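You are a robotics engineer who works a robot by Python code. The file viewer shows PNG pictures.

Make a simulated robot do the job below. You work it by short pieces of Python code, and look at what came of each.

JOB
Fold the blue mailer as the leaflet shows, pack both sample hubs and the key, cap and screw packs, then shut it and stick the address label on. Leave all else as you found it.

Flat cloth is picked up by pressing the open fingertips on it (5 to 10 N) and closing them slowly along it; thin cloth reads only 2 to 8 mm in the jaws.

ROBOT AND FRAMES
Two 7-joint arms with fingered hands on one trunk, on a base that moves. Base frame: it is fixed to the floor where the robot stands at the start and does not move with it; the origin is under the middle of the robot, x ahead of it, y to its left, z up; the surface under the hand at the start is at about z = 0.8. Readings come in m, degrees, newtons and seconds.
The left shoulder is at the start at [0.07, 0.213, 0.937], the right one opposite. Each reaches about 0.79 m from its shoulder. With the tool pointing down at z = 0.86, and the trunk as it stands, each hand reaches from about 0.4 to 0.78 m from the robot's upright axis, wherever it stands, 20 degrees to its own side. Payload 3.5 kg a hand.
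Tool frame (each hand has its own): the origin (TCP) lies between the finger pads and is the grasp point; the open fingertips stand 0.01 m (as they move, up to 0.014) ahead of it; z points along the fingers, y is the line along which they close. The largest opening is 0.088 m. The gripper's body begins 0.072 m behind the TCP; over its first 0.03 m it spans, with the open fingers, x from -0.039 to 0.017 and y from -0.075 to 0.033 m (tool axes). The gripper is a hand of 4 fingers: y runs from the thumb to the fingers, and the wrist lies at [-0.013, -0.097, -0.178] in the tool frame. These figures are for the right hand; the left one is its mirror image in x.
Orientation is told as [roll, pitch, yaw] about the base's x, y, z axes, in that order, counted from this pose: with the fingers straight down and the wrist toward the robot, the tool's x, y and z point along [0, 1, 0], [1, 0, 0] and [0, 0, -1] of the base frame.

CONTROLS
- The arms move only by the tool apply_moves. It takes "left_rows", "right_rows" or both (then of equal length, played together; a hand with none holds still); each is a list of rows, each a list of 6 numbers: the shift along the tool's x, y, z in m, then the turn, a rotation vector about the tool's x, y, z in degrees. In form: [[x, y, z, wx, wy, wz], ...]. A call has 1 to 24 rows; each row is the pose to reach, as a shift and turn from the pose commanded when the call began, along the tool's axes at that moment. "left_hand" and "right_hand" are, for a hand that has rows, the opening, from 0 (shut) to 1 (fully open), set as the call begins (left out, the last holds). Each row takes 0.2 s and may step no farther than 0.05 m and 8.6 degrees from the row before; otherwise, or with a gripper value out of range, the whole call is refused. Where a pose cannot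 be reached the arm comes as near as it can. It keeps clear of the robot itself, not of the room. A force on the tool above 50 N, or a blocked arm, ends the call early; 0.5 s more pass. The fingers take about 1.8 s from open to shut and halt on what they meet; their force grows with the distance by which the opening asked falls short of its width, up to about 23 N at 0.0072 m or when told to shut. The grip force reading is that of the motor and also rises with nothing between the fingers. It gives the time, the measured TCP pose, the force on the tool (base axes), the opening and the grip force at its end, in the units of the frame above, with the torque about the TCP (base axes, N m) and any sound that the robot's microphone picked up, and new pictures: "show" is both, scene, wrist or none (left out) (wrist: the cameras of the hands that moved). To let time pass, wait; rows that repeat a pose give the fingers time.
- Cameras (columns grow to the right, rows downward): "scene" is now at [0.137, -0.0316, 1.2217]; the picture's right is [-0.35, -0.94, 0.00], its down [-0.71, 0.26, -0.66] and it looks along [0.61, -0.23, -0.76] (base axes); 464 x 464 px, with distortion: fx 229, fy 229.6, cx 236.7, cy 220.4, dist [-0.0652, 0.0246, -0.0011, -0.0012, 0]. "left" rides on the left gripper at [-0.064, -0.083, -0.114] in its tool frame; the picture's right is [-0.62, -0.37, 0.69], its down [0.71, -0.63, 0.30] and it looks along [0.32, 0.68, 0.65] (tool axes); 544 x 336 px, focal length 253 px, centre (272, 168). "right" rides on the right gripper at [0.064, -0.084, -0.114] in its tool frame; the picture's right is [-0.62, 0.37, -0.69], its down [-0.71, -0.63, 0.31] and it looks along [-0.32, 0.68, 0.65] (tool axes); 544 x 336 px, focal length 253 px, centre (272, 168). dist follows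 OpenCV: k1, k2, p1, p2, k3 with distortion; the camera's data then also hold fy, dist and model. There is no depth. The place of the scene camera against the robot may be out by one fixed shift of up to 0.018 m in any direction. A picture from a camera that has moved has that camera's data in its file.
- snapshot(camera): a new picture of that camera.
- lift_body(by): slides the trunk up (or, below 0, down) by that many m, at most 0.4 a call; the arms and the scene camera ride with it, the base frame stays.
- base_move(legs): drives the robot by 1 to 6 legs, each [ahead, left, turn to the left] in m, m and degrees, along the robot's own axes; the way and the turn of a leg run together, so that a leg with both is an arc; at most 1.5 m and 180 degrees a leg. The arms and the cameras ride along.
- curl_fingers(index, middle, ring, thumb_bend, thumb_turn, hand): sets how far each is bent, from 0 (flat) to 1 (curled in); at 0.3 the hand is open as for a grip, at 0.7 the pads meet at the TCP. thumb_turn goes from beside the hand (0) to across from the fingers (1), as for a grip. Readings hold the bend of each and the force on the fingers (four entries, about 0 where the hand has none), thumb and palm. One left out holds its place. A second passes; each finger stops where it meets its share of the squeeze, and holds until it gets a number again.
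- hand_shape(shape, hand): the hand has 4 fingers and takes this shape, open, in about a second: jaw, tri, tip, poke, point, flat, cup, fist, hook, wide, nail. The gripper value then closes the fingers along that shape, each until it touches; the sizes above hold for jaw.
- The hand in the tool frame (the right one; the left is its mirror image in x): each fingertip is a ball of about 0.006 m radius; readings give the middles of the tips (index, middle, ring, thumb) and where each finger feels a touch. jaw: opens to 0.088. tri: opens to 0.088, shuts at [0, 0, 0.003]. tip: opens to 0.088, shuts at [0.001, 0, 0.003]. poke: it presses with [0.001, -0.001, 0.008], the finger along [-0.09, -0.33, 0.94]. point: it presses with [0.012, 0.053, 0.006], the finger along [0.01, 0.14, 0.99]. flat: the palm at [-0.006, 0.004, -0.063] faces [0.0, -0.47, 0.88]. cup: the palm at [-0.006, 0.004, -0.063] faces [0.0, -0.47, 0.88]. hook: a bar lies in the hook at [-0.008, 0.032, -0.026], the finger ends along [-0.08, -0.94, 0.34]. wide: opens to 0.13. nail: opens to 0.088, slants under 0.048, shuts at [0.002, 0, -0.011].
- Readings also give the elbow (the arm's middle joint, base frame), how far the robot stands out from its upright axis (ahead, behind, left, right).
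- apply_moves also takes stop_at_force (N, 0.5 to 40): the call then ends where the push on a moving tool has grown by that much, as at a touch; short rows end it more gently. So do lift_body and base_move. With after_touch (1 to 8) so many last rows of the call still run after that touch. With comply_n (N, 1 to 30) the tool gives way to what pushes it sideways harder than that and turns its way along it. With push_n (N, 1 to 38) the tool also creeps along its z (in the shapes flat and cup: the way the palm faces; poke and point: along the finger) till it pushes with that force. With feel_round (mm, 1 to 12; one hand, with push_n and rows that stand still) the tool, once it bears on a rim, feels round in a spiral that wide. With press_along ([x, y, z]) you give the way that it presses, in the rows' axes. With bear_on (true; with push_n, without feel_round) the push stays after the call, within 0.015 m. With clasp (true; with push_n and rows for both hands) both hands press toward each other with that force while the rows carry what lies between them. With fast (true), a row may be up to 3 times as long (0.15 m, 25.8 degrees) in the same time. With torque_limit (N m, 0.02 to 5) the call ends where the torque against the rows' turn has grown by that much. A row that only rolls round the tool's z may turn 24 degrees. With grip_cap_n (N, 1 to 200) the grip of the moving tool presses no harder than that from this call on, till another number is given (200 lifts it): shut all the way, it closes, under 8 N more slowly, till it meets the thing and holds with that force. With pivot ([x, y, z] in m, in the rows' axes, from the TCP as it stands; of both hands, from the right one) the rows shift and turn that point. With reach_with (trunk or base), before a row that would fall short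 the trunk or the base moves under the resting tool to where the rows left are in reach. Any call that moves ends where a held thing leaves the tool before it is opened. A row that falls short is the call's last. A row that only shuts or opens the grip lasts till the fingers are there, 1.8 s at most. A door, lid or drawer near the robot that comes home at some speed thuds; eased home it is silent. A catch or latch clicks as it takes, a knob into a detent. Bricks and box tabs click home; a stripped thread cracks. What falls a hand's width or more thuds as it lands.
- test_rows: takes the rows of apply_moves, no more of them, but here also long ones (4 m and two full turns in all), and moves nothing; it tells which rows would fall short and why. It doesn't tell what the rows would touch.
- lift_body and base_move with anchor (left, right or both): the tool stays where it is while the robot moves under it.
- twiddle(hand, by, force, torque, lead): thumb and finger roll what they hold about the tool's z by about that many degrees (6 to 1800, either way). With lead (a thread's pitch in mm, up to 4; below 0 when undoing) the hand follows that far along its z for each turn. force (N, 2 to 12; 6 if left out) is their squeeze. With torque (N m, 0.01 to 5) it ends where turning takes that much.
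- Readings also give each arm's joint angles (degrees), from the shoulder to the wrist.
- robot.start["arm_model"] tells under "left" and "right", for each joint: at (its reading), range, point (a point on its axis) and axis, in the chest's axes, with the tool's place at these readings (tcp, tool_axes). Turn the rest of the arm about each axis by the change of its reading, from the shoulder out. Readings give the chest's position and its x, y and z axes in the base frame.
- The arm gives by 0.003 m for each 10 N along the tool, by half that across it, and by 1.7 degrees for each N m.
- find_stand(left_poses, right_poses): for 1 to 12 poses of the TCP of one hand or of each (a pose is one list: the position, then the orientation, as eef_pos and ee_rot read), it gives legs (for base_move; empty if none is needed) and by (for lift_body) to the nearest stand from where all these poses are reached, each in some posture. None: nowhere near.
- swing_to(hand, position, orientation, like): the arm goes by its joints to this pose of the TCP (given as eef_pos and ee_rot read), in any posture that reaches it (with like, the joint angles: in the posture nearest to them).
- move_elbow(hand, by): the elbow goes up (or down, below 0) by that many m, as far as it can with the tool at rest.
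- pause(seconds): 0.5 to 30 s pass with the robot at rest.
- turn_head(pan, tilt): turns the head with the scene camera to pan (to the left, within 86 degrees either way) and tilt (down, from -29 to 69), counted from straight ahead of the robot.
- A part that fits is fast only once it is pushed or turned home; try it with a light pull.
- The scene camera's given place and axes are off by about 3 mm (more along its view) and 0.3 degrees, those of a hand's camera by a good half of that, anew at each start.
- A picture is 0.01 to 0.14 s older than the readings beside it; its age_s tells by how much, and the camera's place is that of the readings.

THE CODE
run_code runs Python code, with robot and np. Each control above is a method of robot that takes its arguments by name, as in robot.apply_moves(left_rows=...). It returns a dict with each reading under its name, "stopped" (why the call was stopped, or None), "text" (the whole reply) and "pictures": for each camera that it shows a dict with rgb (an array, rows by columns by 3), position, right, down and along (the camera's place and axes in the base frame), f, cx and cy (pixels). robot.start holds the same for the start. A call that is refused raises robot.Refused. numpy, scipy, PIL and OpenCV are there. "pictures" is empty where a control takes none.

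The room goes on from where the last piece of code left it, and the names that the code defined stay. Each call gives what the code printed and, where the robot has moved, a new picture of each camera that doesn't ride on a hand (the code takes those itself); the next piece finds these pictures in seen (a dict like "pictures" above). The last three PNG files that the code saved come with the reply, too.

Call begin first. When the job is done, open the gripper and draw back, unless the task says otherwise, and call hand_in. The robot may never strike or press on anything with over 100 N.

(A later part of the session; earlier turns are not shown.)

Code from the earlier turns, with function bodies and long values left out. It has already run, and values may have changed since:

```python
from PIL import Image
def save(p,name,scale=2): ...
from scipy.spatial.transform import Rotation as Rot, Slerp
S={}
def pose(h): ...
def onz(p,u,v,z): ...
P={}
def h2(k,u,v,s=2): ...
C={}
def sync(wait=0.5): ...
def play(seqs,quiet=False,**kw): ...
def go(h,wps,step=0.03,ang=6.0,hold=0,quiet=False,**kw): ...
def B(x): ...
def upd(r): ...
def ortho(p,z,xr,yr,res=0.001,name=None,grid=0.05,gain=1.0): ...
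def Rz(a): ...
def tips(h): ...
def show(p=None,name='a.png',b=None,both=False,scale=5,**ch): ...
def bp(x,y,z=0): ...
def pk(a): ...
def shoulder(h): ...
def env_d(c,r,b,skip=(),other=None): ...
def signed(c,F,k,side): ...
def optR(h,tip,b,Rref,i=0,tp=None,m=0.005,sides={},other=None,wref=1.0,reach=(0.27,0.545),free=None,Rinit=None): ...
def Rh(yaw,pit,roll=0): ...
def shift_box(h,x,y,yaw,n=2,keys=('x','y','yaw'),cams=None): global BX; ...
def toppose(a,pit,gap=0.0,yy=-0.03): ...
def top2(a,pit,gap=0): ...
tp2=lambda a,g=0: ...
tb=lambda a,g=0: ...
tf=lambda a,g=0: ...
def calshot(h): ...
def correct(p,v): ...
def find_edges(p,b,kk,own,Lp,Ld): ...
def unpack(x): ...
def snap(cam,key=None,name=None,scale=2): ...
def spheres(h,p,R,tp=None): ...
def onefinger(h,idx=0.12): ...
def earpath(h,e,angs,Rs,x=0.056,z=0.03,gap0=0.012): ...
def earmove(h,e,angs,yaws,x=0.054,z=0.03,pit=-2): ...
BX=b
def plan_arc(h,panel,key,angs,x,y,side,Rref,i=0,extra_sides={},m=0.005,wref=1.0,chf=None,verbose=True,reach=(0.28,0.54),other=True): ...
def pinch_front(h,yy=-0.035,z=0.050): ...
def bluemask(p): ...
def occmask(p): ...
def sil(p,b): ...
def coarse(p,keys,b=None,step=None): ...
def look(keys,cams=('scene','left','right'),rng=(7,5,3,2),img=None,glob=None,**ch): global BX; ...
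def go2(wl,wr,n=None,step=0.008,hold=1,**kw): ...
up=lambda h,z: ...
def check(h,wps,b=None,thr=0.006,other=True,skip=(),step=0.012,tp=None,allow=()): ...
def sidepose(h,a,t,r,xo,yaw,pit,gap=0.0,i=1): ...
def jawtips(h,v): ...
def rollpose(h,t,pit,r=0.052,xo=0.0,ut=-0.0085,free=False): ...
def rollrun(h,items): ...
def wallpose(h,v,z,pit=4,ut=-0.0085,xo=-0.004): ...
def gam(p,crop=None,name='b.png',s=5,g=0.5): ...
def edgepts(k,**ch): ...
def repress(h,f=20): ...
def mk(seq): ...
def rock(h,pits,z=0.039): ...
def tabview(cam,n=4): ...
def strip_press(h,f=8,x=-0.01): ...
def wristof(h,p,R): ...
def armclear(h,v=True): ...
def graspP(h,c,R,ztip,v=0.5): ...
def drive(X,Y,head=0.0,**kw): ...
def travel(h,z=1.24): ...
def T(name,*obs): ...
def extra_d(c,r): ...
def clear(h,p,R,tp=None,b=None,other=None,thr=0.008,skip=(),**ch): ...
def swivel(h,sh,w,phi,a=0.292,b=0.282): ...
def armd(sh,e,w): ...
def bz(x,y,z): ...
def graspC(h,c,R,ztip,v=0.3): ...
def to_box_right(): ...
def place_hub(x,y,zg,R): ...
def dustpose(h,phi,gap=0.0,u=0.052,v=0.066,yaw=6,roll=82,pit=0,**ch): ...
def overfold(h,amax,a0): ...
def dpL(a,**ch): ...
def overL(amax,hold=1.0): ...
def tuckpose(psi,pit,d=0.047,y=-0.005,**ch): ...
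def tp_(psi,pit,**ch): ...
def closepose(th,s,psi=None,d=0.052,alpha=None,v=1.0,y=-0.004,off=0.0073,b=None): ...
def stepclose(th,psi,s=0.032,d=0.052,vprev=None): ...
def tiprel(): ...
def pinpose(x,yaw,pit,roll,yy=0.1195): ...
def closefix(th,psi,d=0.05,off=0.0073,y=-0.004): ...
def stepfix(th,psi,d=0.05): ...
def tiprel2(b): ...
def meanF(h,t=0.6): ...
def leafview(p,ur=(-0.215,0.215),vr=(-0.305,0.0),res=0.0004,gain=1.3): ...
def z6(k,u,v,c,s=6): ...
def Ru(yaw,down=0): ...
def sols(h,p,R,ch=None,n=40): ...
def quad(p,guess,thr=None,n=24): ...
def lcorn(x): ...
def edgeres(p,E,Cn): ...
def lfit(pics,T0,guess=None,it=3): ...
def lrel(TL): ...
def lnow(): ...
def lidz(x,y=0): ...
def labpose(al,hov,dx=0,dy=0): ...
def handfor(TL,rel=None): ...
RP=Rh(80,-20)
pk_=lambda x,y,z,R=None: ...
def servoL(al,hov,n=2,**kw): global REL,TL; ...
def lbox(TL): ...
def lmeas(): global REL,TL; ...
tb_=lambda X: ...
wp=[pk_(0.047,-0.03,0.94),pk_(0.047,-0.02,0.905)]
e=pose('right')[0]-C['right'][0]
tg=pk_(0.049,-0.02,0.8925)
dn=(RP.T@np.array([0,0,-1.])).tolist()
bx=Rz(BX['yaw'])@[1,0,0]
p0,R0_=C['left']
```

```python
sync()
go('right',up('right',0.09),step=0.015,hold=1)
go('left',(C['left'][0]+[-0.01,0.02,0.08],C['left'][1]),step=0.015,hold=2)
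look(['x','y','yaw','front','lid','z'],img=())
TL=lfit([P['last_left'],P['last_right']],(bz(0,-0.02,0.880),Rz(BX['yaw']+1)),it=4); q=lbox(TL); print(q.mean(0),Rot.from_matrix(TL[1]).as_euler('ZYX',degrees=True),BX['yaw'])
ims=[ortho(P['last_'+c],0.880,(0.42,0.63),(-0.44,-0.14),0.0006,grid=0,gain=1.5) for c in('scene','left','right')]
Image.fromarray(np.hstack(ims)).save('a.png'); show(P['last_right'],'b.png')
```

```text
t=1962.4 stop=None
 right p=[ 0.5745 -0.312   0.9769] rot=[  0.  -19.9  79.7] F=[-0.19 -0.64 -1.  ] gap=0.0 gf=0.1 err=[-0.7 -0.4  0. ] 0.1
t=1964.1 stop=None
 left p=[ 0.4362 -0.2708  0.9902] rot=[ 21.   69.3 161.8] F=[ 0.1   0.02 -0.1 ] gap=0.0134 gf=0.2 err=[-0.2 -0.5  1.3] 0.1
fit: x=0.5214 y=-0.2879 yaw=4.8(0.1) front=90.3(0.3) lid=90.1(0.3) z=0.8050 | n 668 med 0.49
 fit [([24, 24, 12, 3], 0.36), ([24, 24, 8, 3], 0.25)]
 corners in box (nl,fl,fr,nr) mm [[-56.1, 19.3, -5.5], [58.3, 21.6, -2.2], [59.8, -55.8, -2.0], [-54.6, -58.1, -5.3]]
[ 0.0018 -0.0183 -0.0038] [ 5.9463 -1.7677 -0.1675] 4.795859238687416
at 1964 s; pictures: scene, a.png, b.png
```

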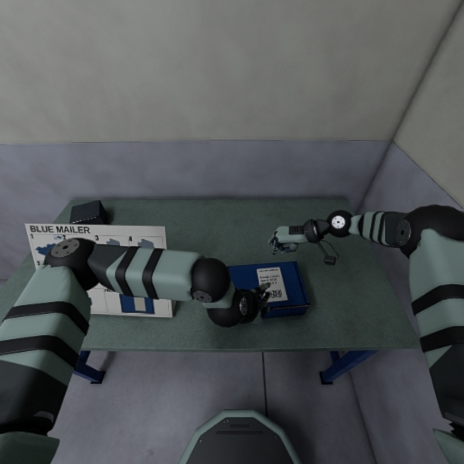

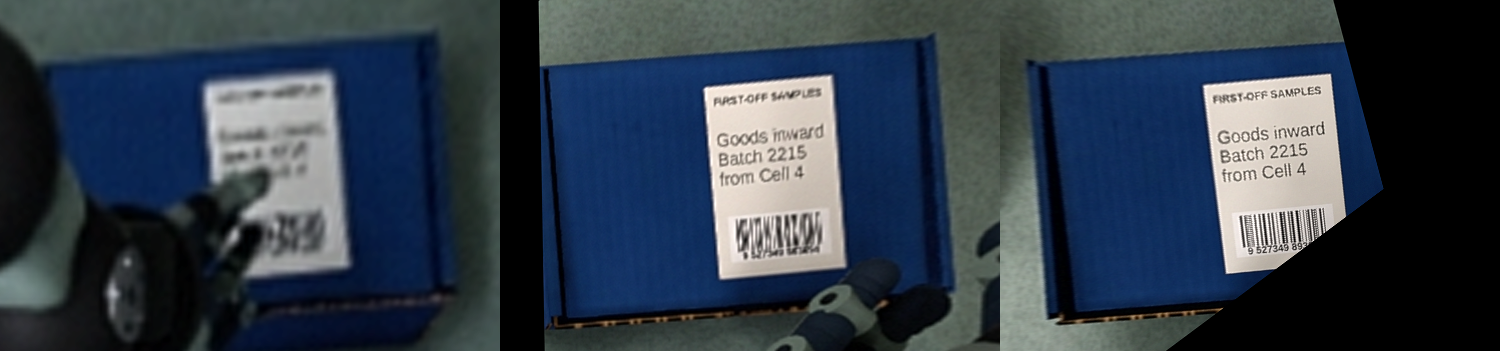

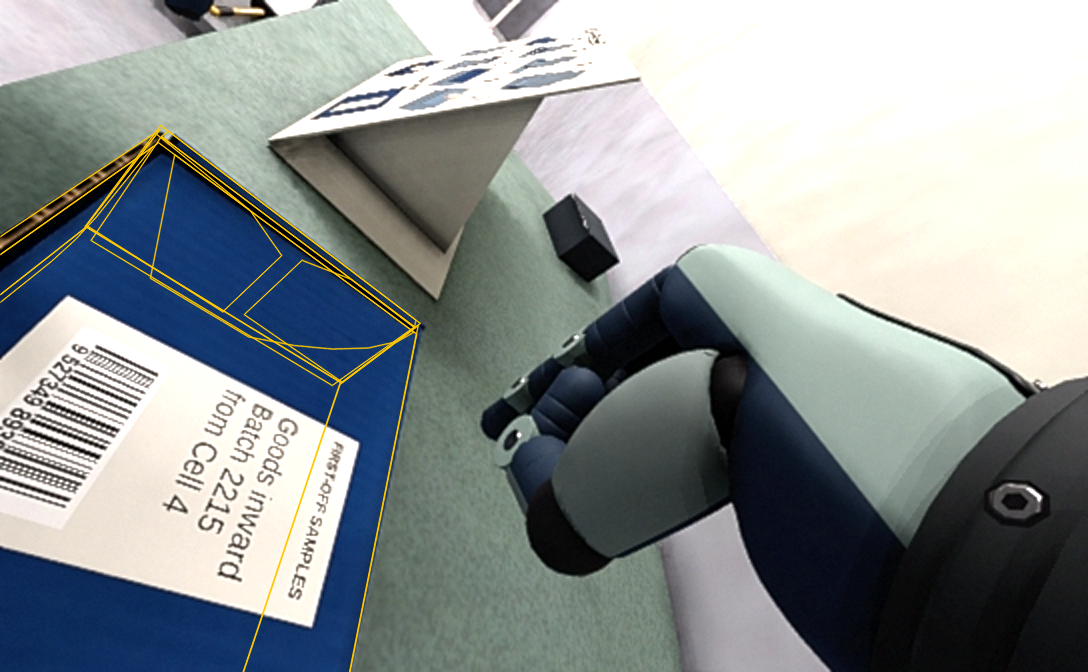

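```python
BX['z']=0.802; BX['lid']=91.5
wp=[(C['left'][0]+[-0.02,0.08,0.07],C['left'][1])]
if check('left',wp,thr=0.03): go('left',wp)
TIPR=tips('right')[0].copy(); print(TIPR)
def dab(x,y,f=8,n=7):
    go('right',pk_(x,y,0.897),step=0.02,hold=1,quiet=True)
    go('right',pk_(x,y,0.886),step=0.006,hold=1,quiet=True)
    r=play({'right':[C['right']]*n},quiet=True,push_n=f,press_along=dn)
    pr,Rr=pose('right'); print((x,y),'tip',tb_(pr+Rr@tips('right')[0]),'F',S['right_contact_force'],'ff',S['right_finger forces'][0],r['stopped'],[l for l in r['text'].split('\n') if 'hear' in l or 'sound' in l])
    out=snap('right')
    go('right',(np.r_[C['right'][0][:2],pk_(x,y,0.897)[0][2]],RP),step=0.008,quiet=True); return out
p=dab(0.001,-0.019,8,10); save(p,'a.png',2)
```

```text
every row is in reach 
t=1965.5 stop=None
 left p=[ 0.4174 -0.1896  1.0588] rot=[ 20.9  69.3 161.9] F=[ 1.12 -0.    0.7 ] gap=0.0134 gf=0.0 err=[ 1.   0.7 -0.1] 0.2
[0.0016 0.001  0.0031]
(0.001, -0.019) tip [  0.7 -20.7  82. ] F [-1.69 -0.2   9.2 ] ff 9.2 None []
at 1972 s; pictures: scene, a.png
```

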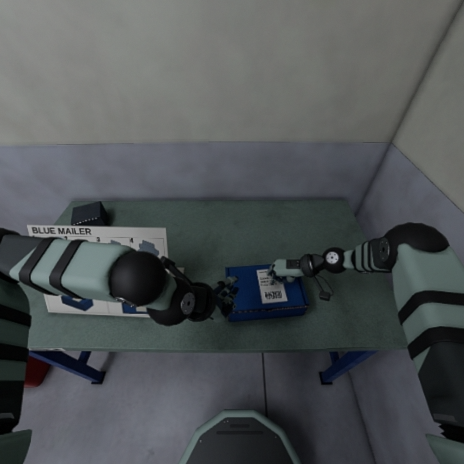

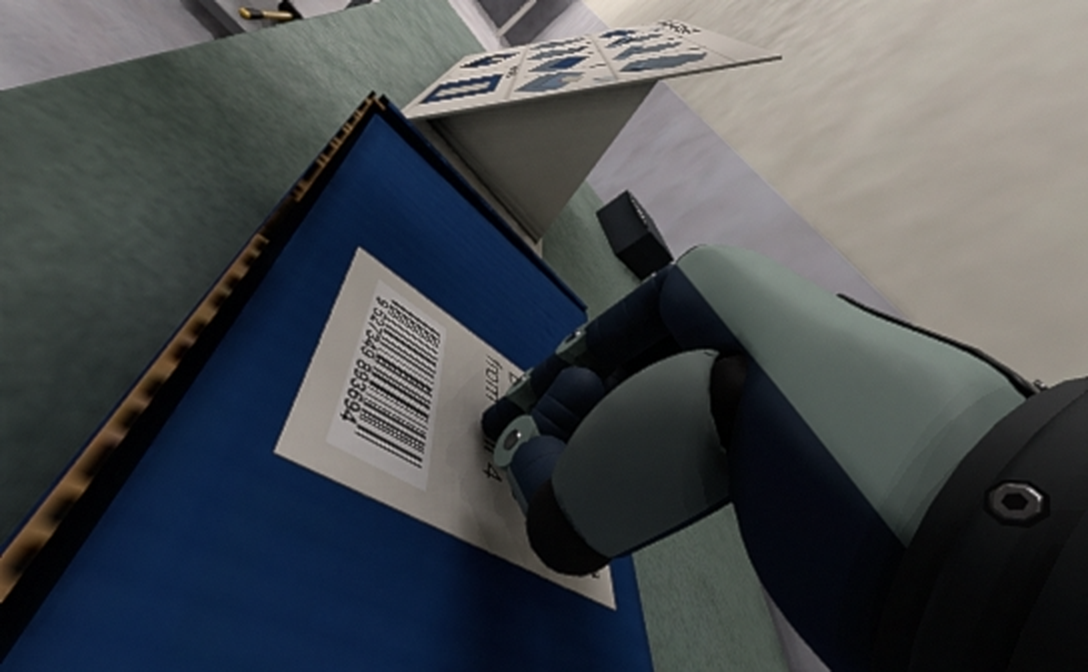

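```python
for x,y in[(0.024,0),(0.046,0),(0.046,0.027),(0.0,0.027),(-0.044,0.027),(-0.044,0),(-0.022,0),(-0.044,-0.027),(0,-0.027),(0.046,-0.027)]:
    p=dab(0.001+x,-0.0185+y,8,9)
go('right',pk_(0.02,-0.05,0.98),hold=2)
look(['x','y','yaw','front','lid'],img=())
TL=lfit([P['last_left'],P['last_right']],(bz(0,-0.019,0.879),Rz(BX['yaw']+1)),it=4); q=lbox(TL); print(q.mean(0),Rot.from_matrix(TL[1]).as_euler('ZYX',degrees=True),BX['yaw'])
ims=[ortho(P['last_'+c],0.879,(0.42,0.63),(-0.44,-0.14),0.0006,grid=0,gain=1.5) for c in('scene','left','right')]
Image.fromarray(np.hstack(ims)).save('a.png'); save(P['last_left'],'b.png')
```

```text
(0.025, -0.0185) tip [ 23.2 -20.1  82.8] F [-0.23 -1.56  6.1 ] ff 6.8 None []
(0.047, -0.0185) tip [ 46.5 -20.   82.3] F [-0.67  0.9   8.5 ] ff 8.3 None []
(0.047, 0.0085) tip [45.5  7.2 81.4] F [-1.68 -0.81  9.3 ] ff 9.7 None []
(0.001, 0.0085) tip [-0.   9.3 80.8] F [0.52 2.23 8.5 ] ff 8.5 None []
(-0.043, 0.0085) tip [-44.7   2.5  78.6] F [-1.22 -2.25  6.4 ] ff 7.2 None []
(-0.043, -0.0185) tip [-45.2 -19.3  77.8] F [ 0.54 -2.44  8.5 ] ff 8.7 None []
(-0.020999999999999998, -0.0185) tip [-21.5 -18.4  80. ] F [-1.31 -0.03  7.5 ] ff 7.4 None []
(-0.043, -0.0455) tip [-43.5 -47.7  81.7] F [-0.57 -1.93  7.5 ] ff 8.0 None []
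(0.001, -0.0455) tip [  0.5 -45.6  80.2] F [0.05 3.16 9.4 ] ff 8.7 None []
(0.047, -0.0455) tip [ 41.9 -52.3  82. ] F [-1.43 -2.79  8.1 ] ff 8.4 None []
t=2021.4 stop=None
 right p=[ 0.5467 -0.3349  0.9805] rot=[  0.  -19.6  79.9] F=[-1.04  0.12 -0.4 ] gap=0.0 gf=0.1 err=[ 0.   3.4 -2.1] 0.4
fit: x=0.5227 y=-0.2901 yaw=4.4(0.1) front=90.4(0.1) lid=89.8(0.2) | n 907 med 0.69
 fit [([24, 24, 24, 24], 0.54), ([24, 24, 24, 24], 0.22)]
 corners in box (nl,fl,fr,nr) mm [[-56.8, 20.5, -4.3], [57.6, 22.7, -0.9], [59.1, -54.7, -0.7], [-55.3, -56.9, -4.1]]
[ 0.0012 -0.0171 -0.0025] [ 5.5064 -1.4931 -0.1566] 4.402818635102281
at 2021 s; pictures: scene, a.png, b.png
```

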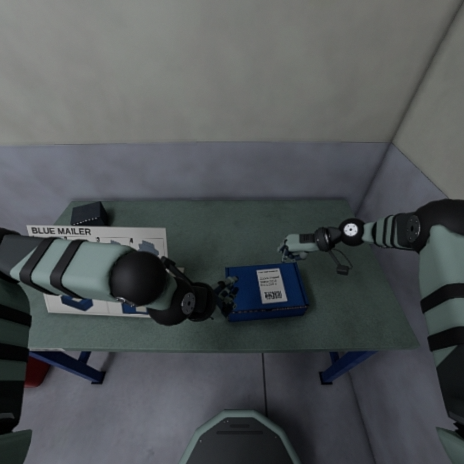

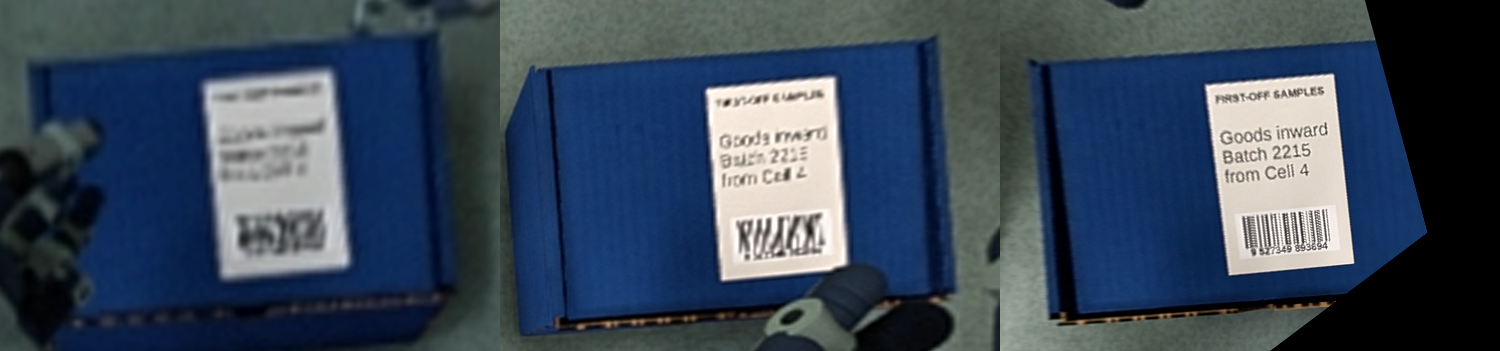

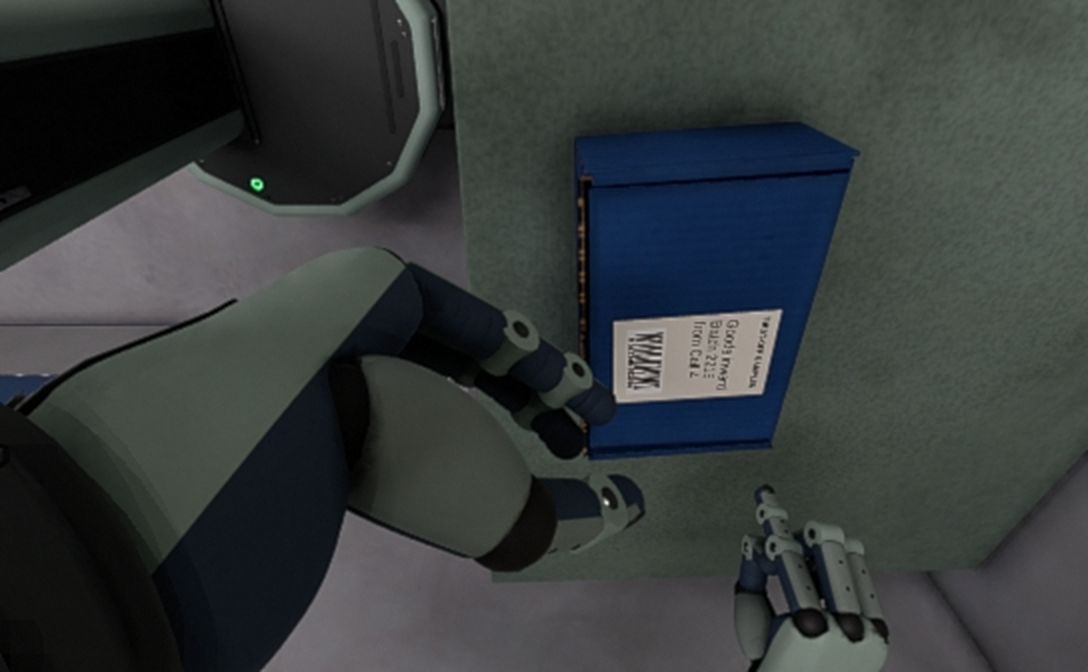

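```python
dab(0.001,-0.018,13,14)
a0=snap('left')
go('right',pk_(0.0,-0.018,0.889),step=0.006,hold=1,quiet=True)
r=play({'right':[C['right']]*10},quiet=True,push_n=2,press_along=dn); print(S['right_contact_force'],S['right_finger forces'])
t0=pose('right')[0]+pose('right')[1]@tips('right')[0]
by=Rz(BX['yaw'])@[0,1,0]; p0=C['right'][0]
r=play({'right':[(p0-by*0.001*i,RP) for i in range(1,10)]+[(p0-by*0.009,RP)]*2},quiet=True,push_n=2,press_along=dn); print(S['right_contact_force'],S['right_finger forces'])
t1=pose('right')[0]+pose('right')[1]@tips('right')[0]; print('tip moved',(t1-t0).round(4))
go('right',up('right',0.02),step=0.005,quiet=True); go('right',pk_(0.02,-0.06,0.99),hold=2,quiet=True)
a1=snap('left')
i0,i1=[ortho(a,0.879,(0.42,0.63),(-0.44,-0.14),0.0005,grid=0,gain=1.5) for a in(a0,a1)]
Image.fromarray(np.hstack([i0,i1])).save('a.png')
Image.fromarray(np.dstack([i0[...,2],i1[...,2],i1[...,2]])).resize((1200,840)).save('b.png')
```

```text
(0.001, -0.018) tip [  1.1 -15.3  79.8] F [-2.92 -0.72 12.3 ] ff 13.1 None []
[-0.09  1.1   1.2 ] [1.3, 0.0, 0.0, 0.1, 0.1, 0.0]
[-0.73  1.8   2.9 ] [2.4, 0.0, 0.0, 0.0, 0.0, 0.0]
tip moved [-0.0012 -0.0126  0.0005]
at 2036 s; pictures: scene, a.png, b.png
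```

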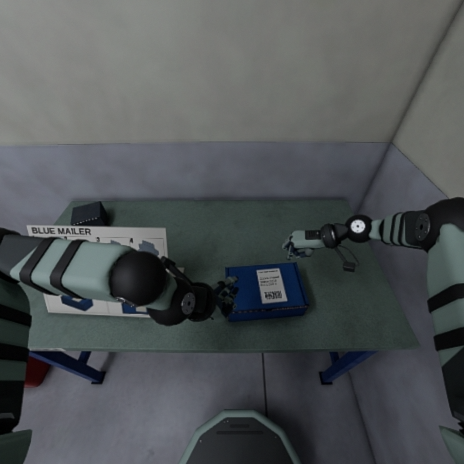

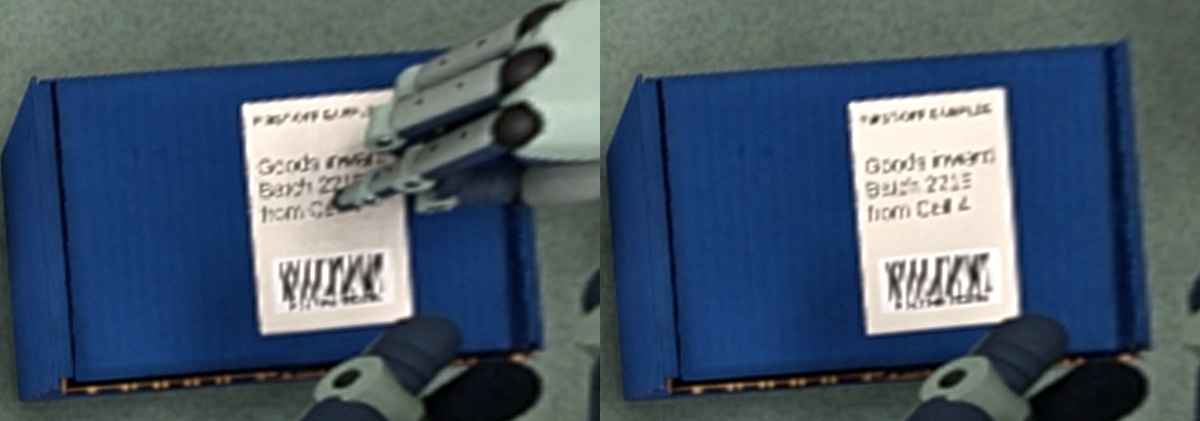

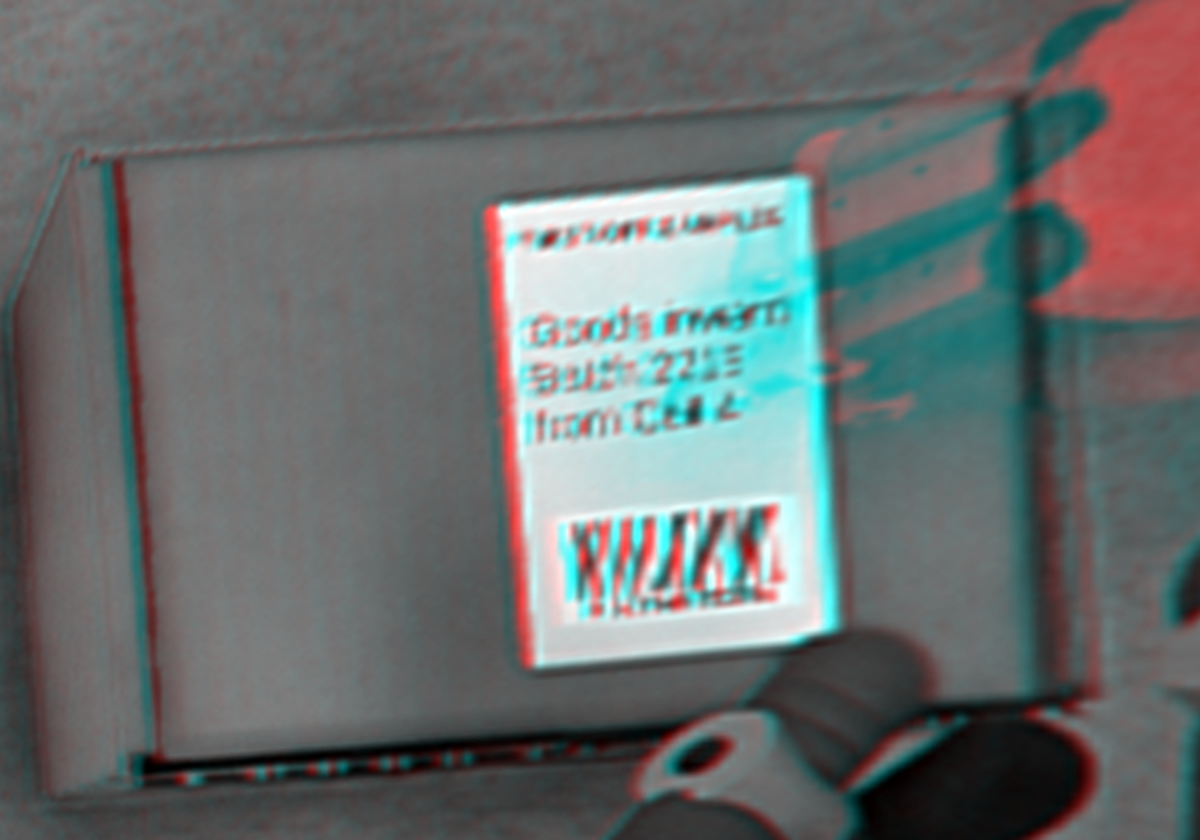

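```python
go('right',(np.array([0.50,-0.47,1.10]),Rh(50,-25)),hold=1); armclear('right')
upd(robot.hand_shape(shape='jaw',hand='right')); upd(robot.hand_shape(shape='jaw',hand='left'))
wp=[(C['left'][0]+[0.03,0.03,0.09],C['left'][1])]
if check('left',wp,thr=0.03): go('left',wp,grip_cap_n=200,left_hand=1.0)
armclear('left')
drive(-0.17,-0.206,0.0)
upd(robot.pause(seconds=5))
look(['x','y','yaw','front','lid','oL','oR'],img=())
save(P['last_left'],'a.png'); save(P['last_right'],'b.png'); save(P['last_scene'],'c.png')
print(S['left_finger_gap'],S['right_finger_gap'])
```

```text
t=2037.9 stop=None
 right p=[ 0.4986 -0.4704  1.0999] rot=[ -0.1 -25.2  49.7] F=[-0.06  0.9  -0.7 ] gap=0.0 gf=0.1 err=[-1.4 -0.4 -0.1] 0.4
 arm right elbow [ 0.26 -0.55  1.43] {'box': 0.347, 'table': 0.374, 'leaf': 0.604, 'wall': 0.192} q [141.  24. -33. 108. -69. -10. -64.]
   every row is in reach 
t=2041.7 stop=None
 left p=[ 0.4445 -0.1611  1.1488] rot=[ 20.8  69.3 161.8] F=[ 0.05 -0.3   0.  ] gap=0.0797 gf=0.0 err=[-1.9 -0.8 -0.1] 0.2
 arm left elbow [0.3  0.18 1.34] {'box': 0.398, 'table': 0.454, 'leaf': 0.309, 'wall': 0.722} q [111.  42.  96. 133.  70.  -0. 152.]
drive None [-0.171 -0.206  1.244] -0.3 
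fit: x=0.5240 y=-0.2853 yaw=4.3(0.1) front=87.9(0.3) lid=92.4(0.2) oL=92.4(0.2) oR=89.5(0.2) | n 1473 med 0.61
0.0797 0.0829
at 2052 s; pictures: scene, a.png, b.png, c.png
```

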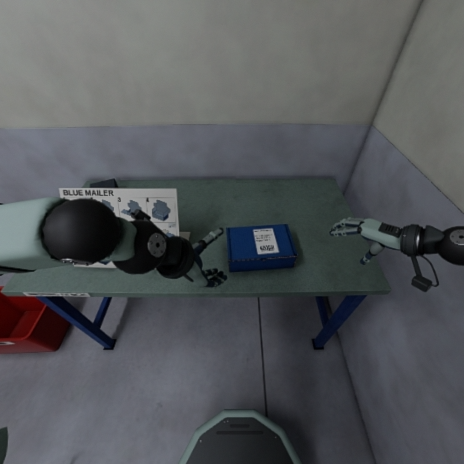

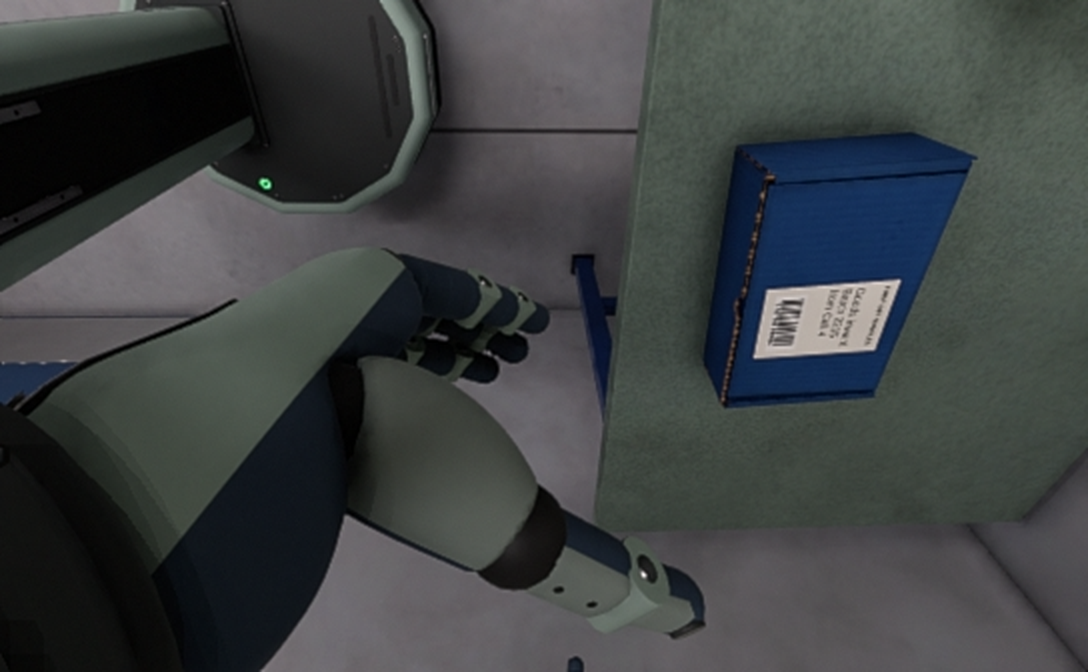

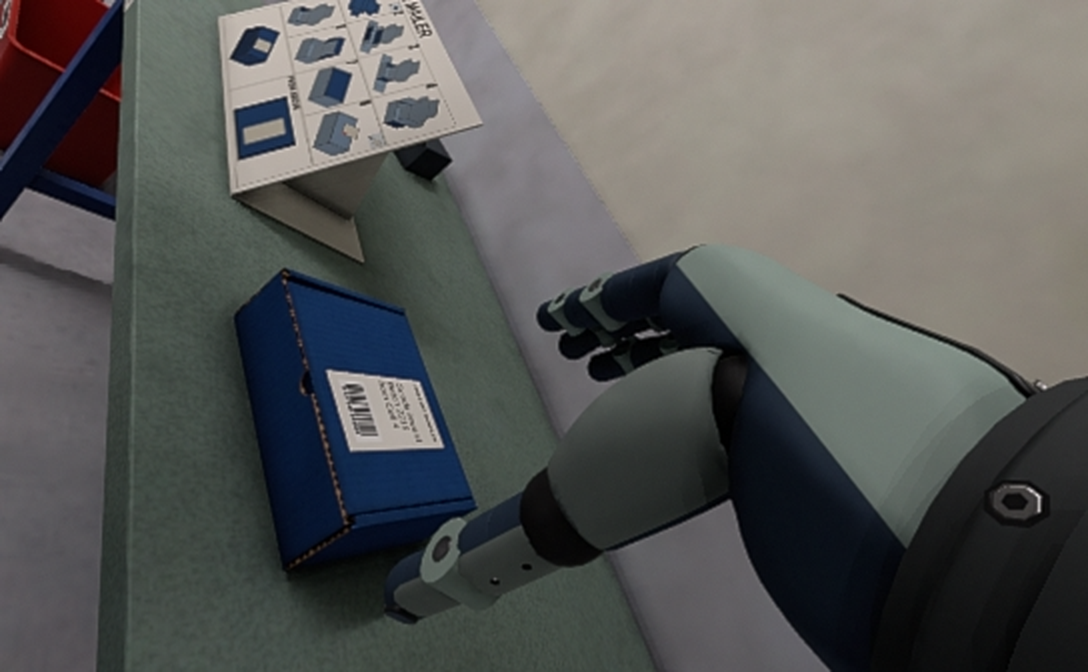

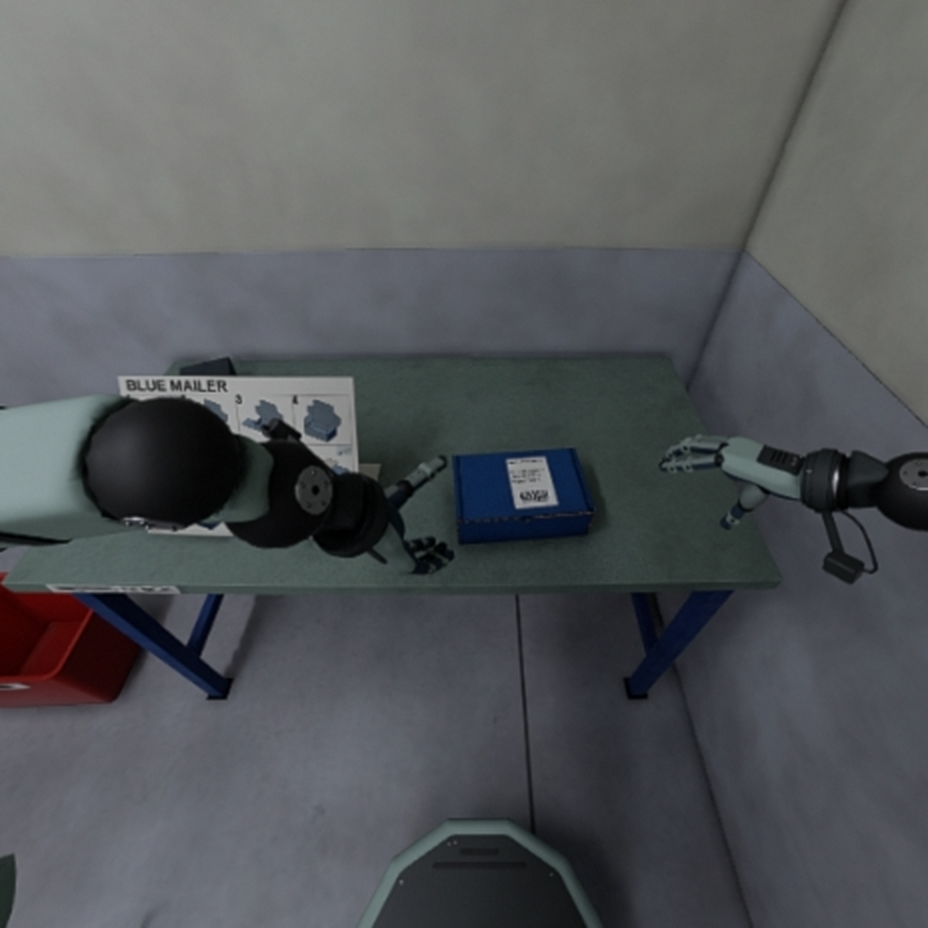

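Request:
hand_in()

```text
Handed in.
```

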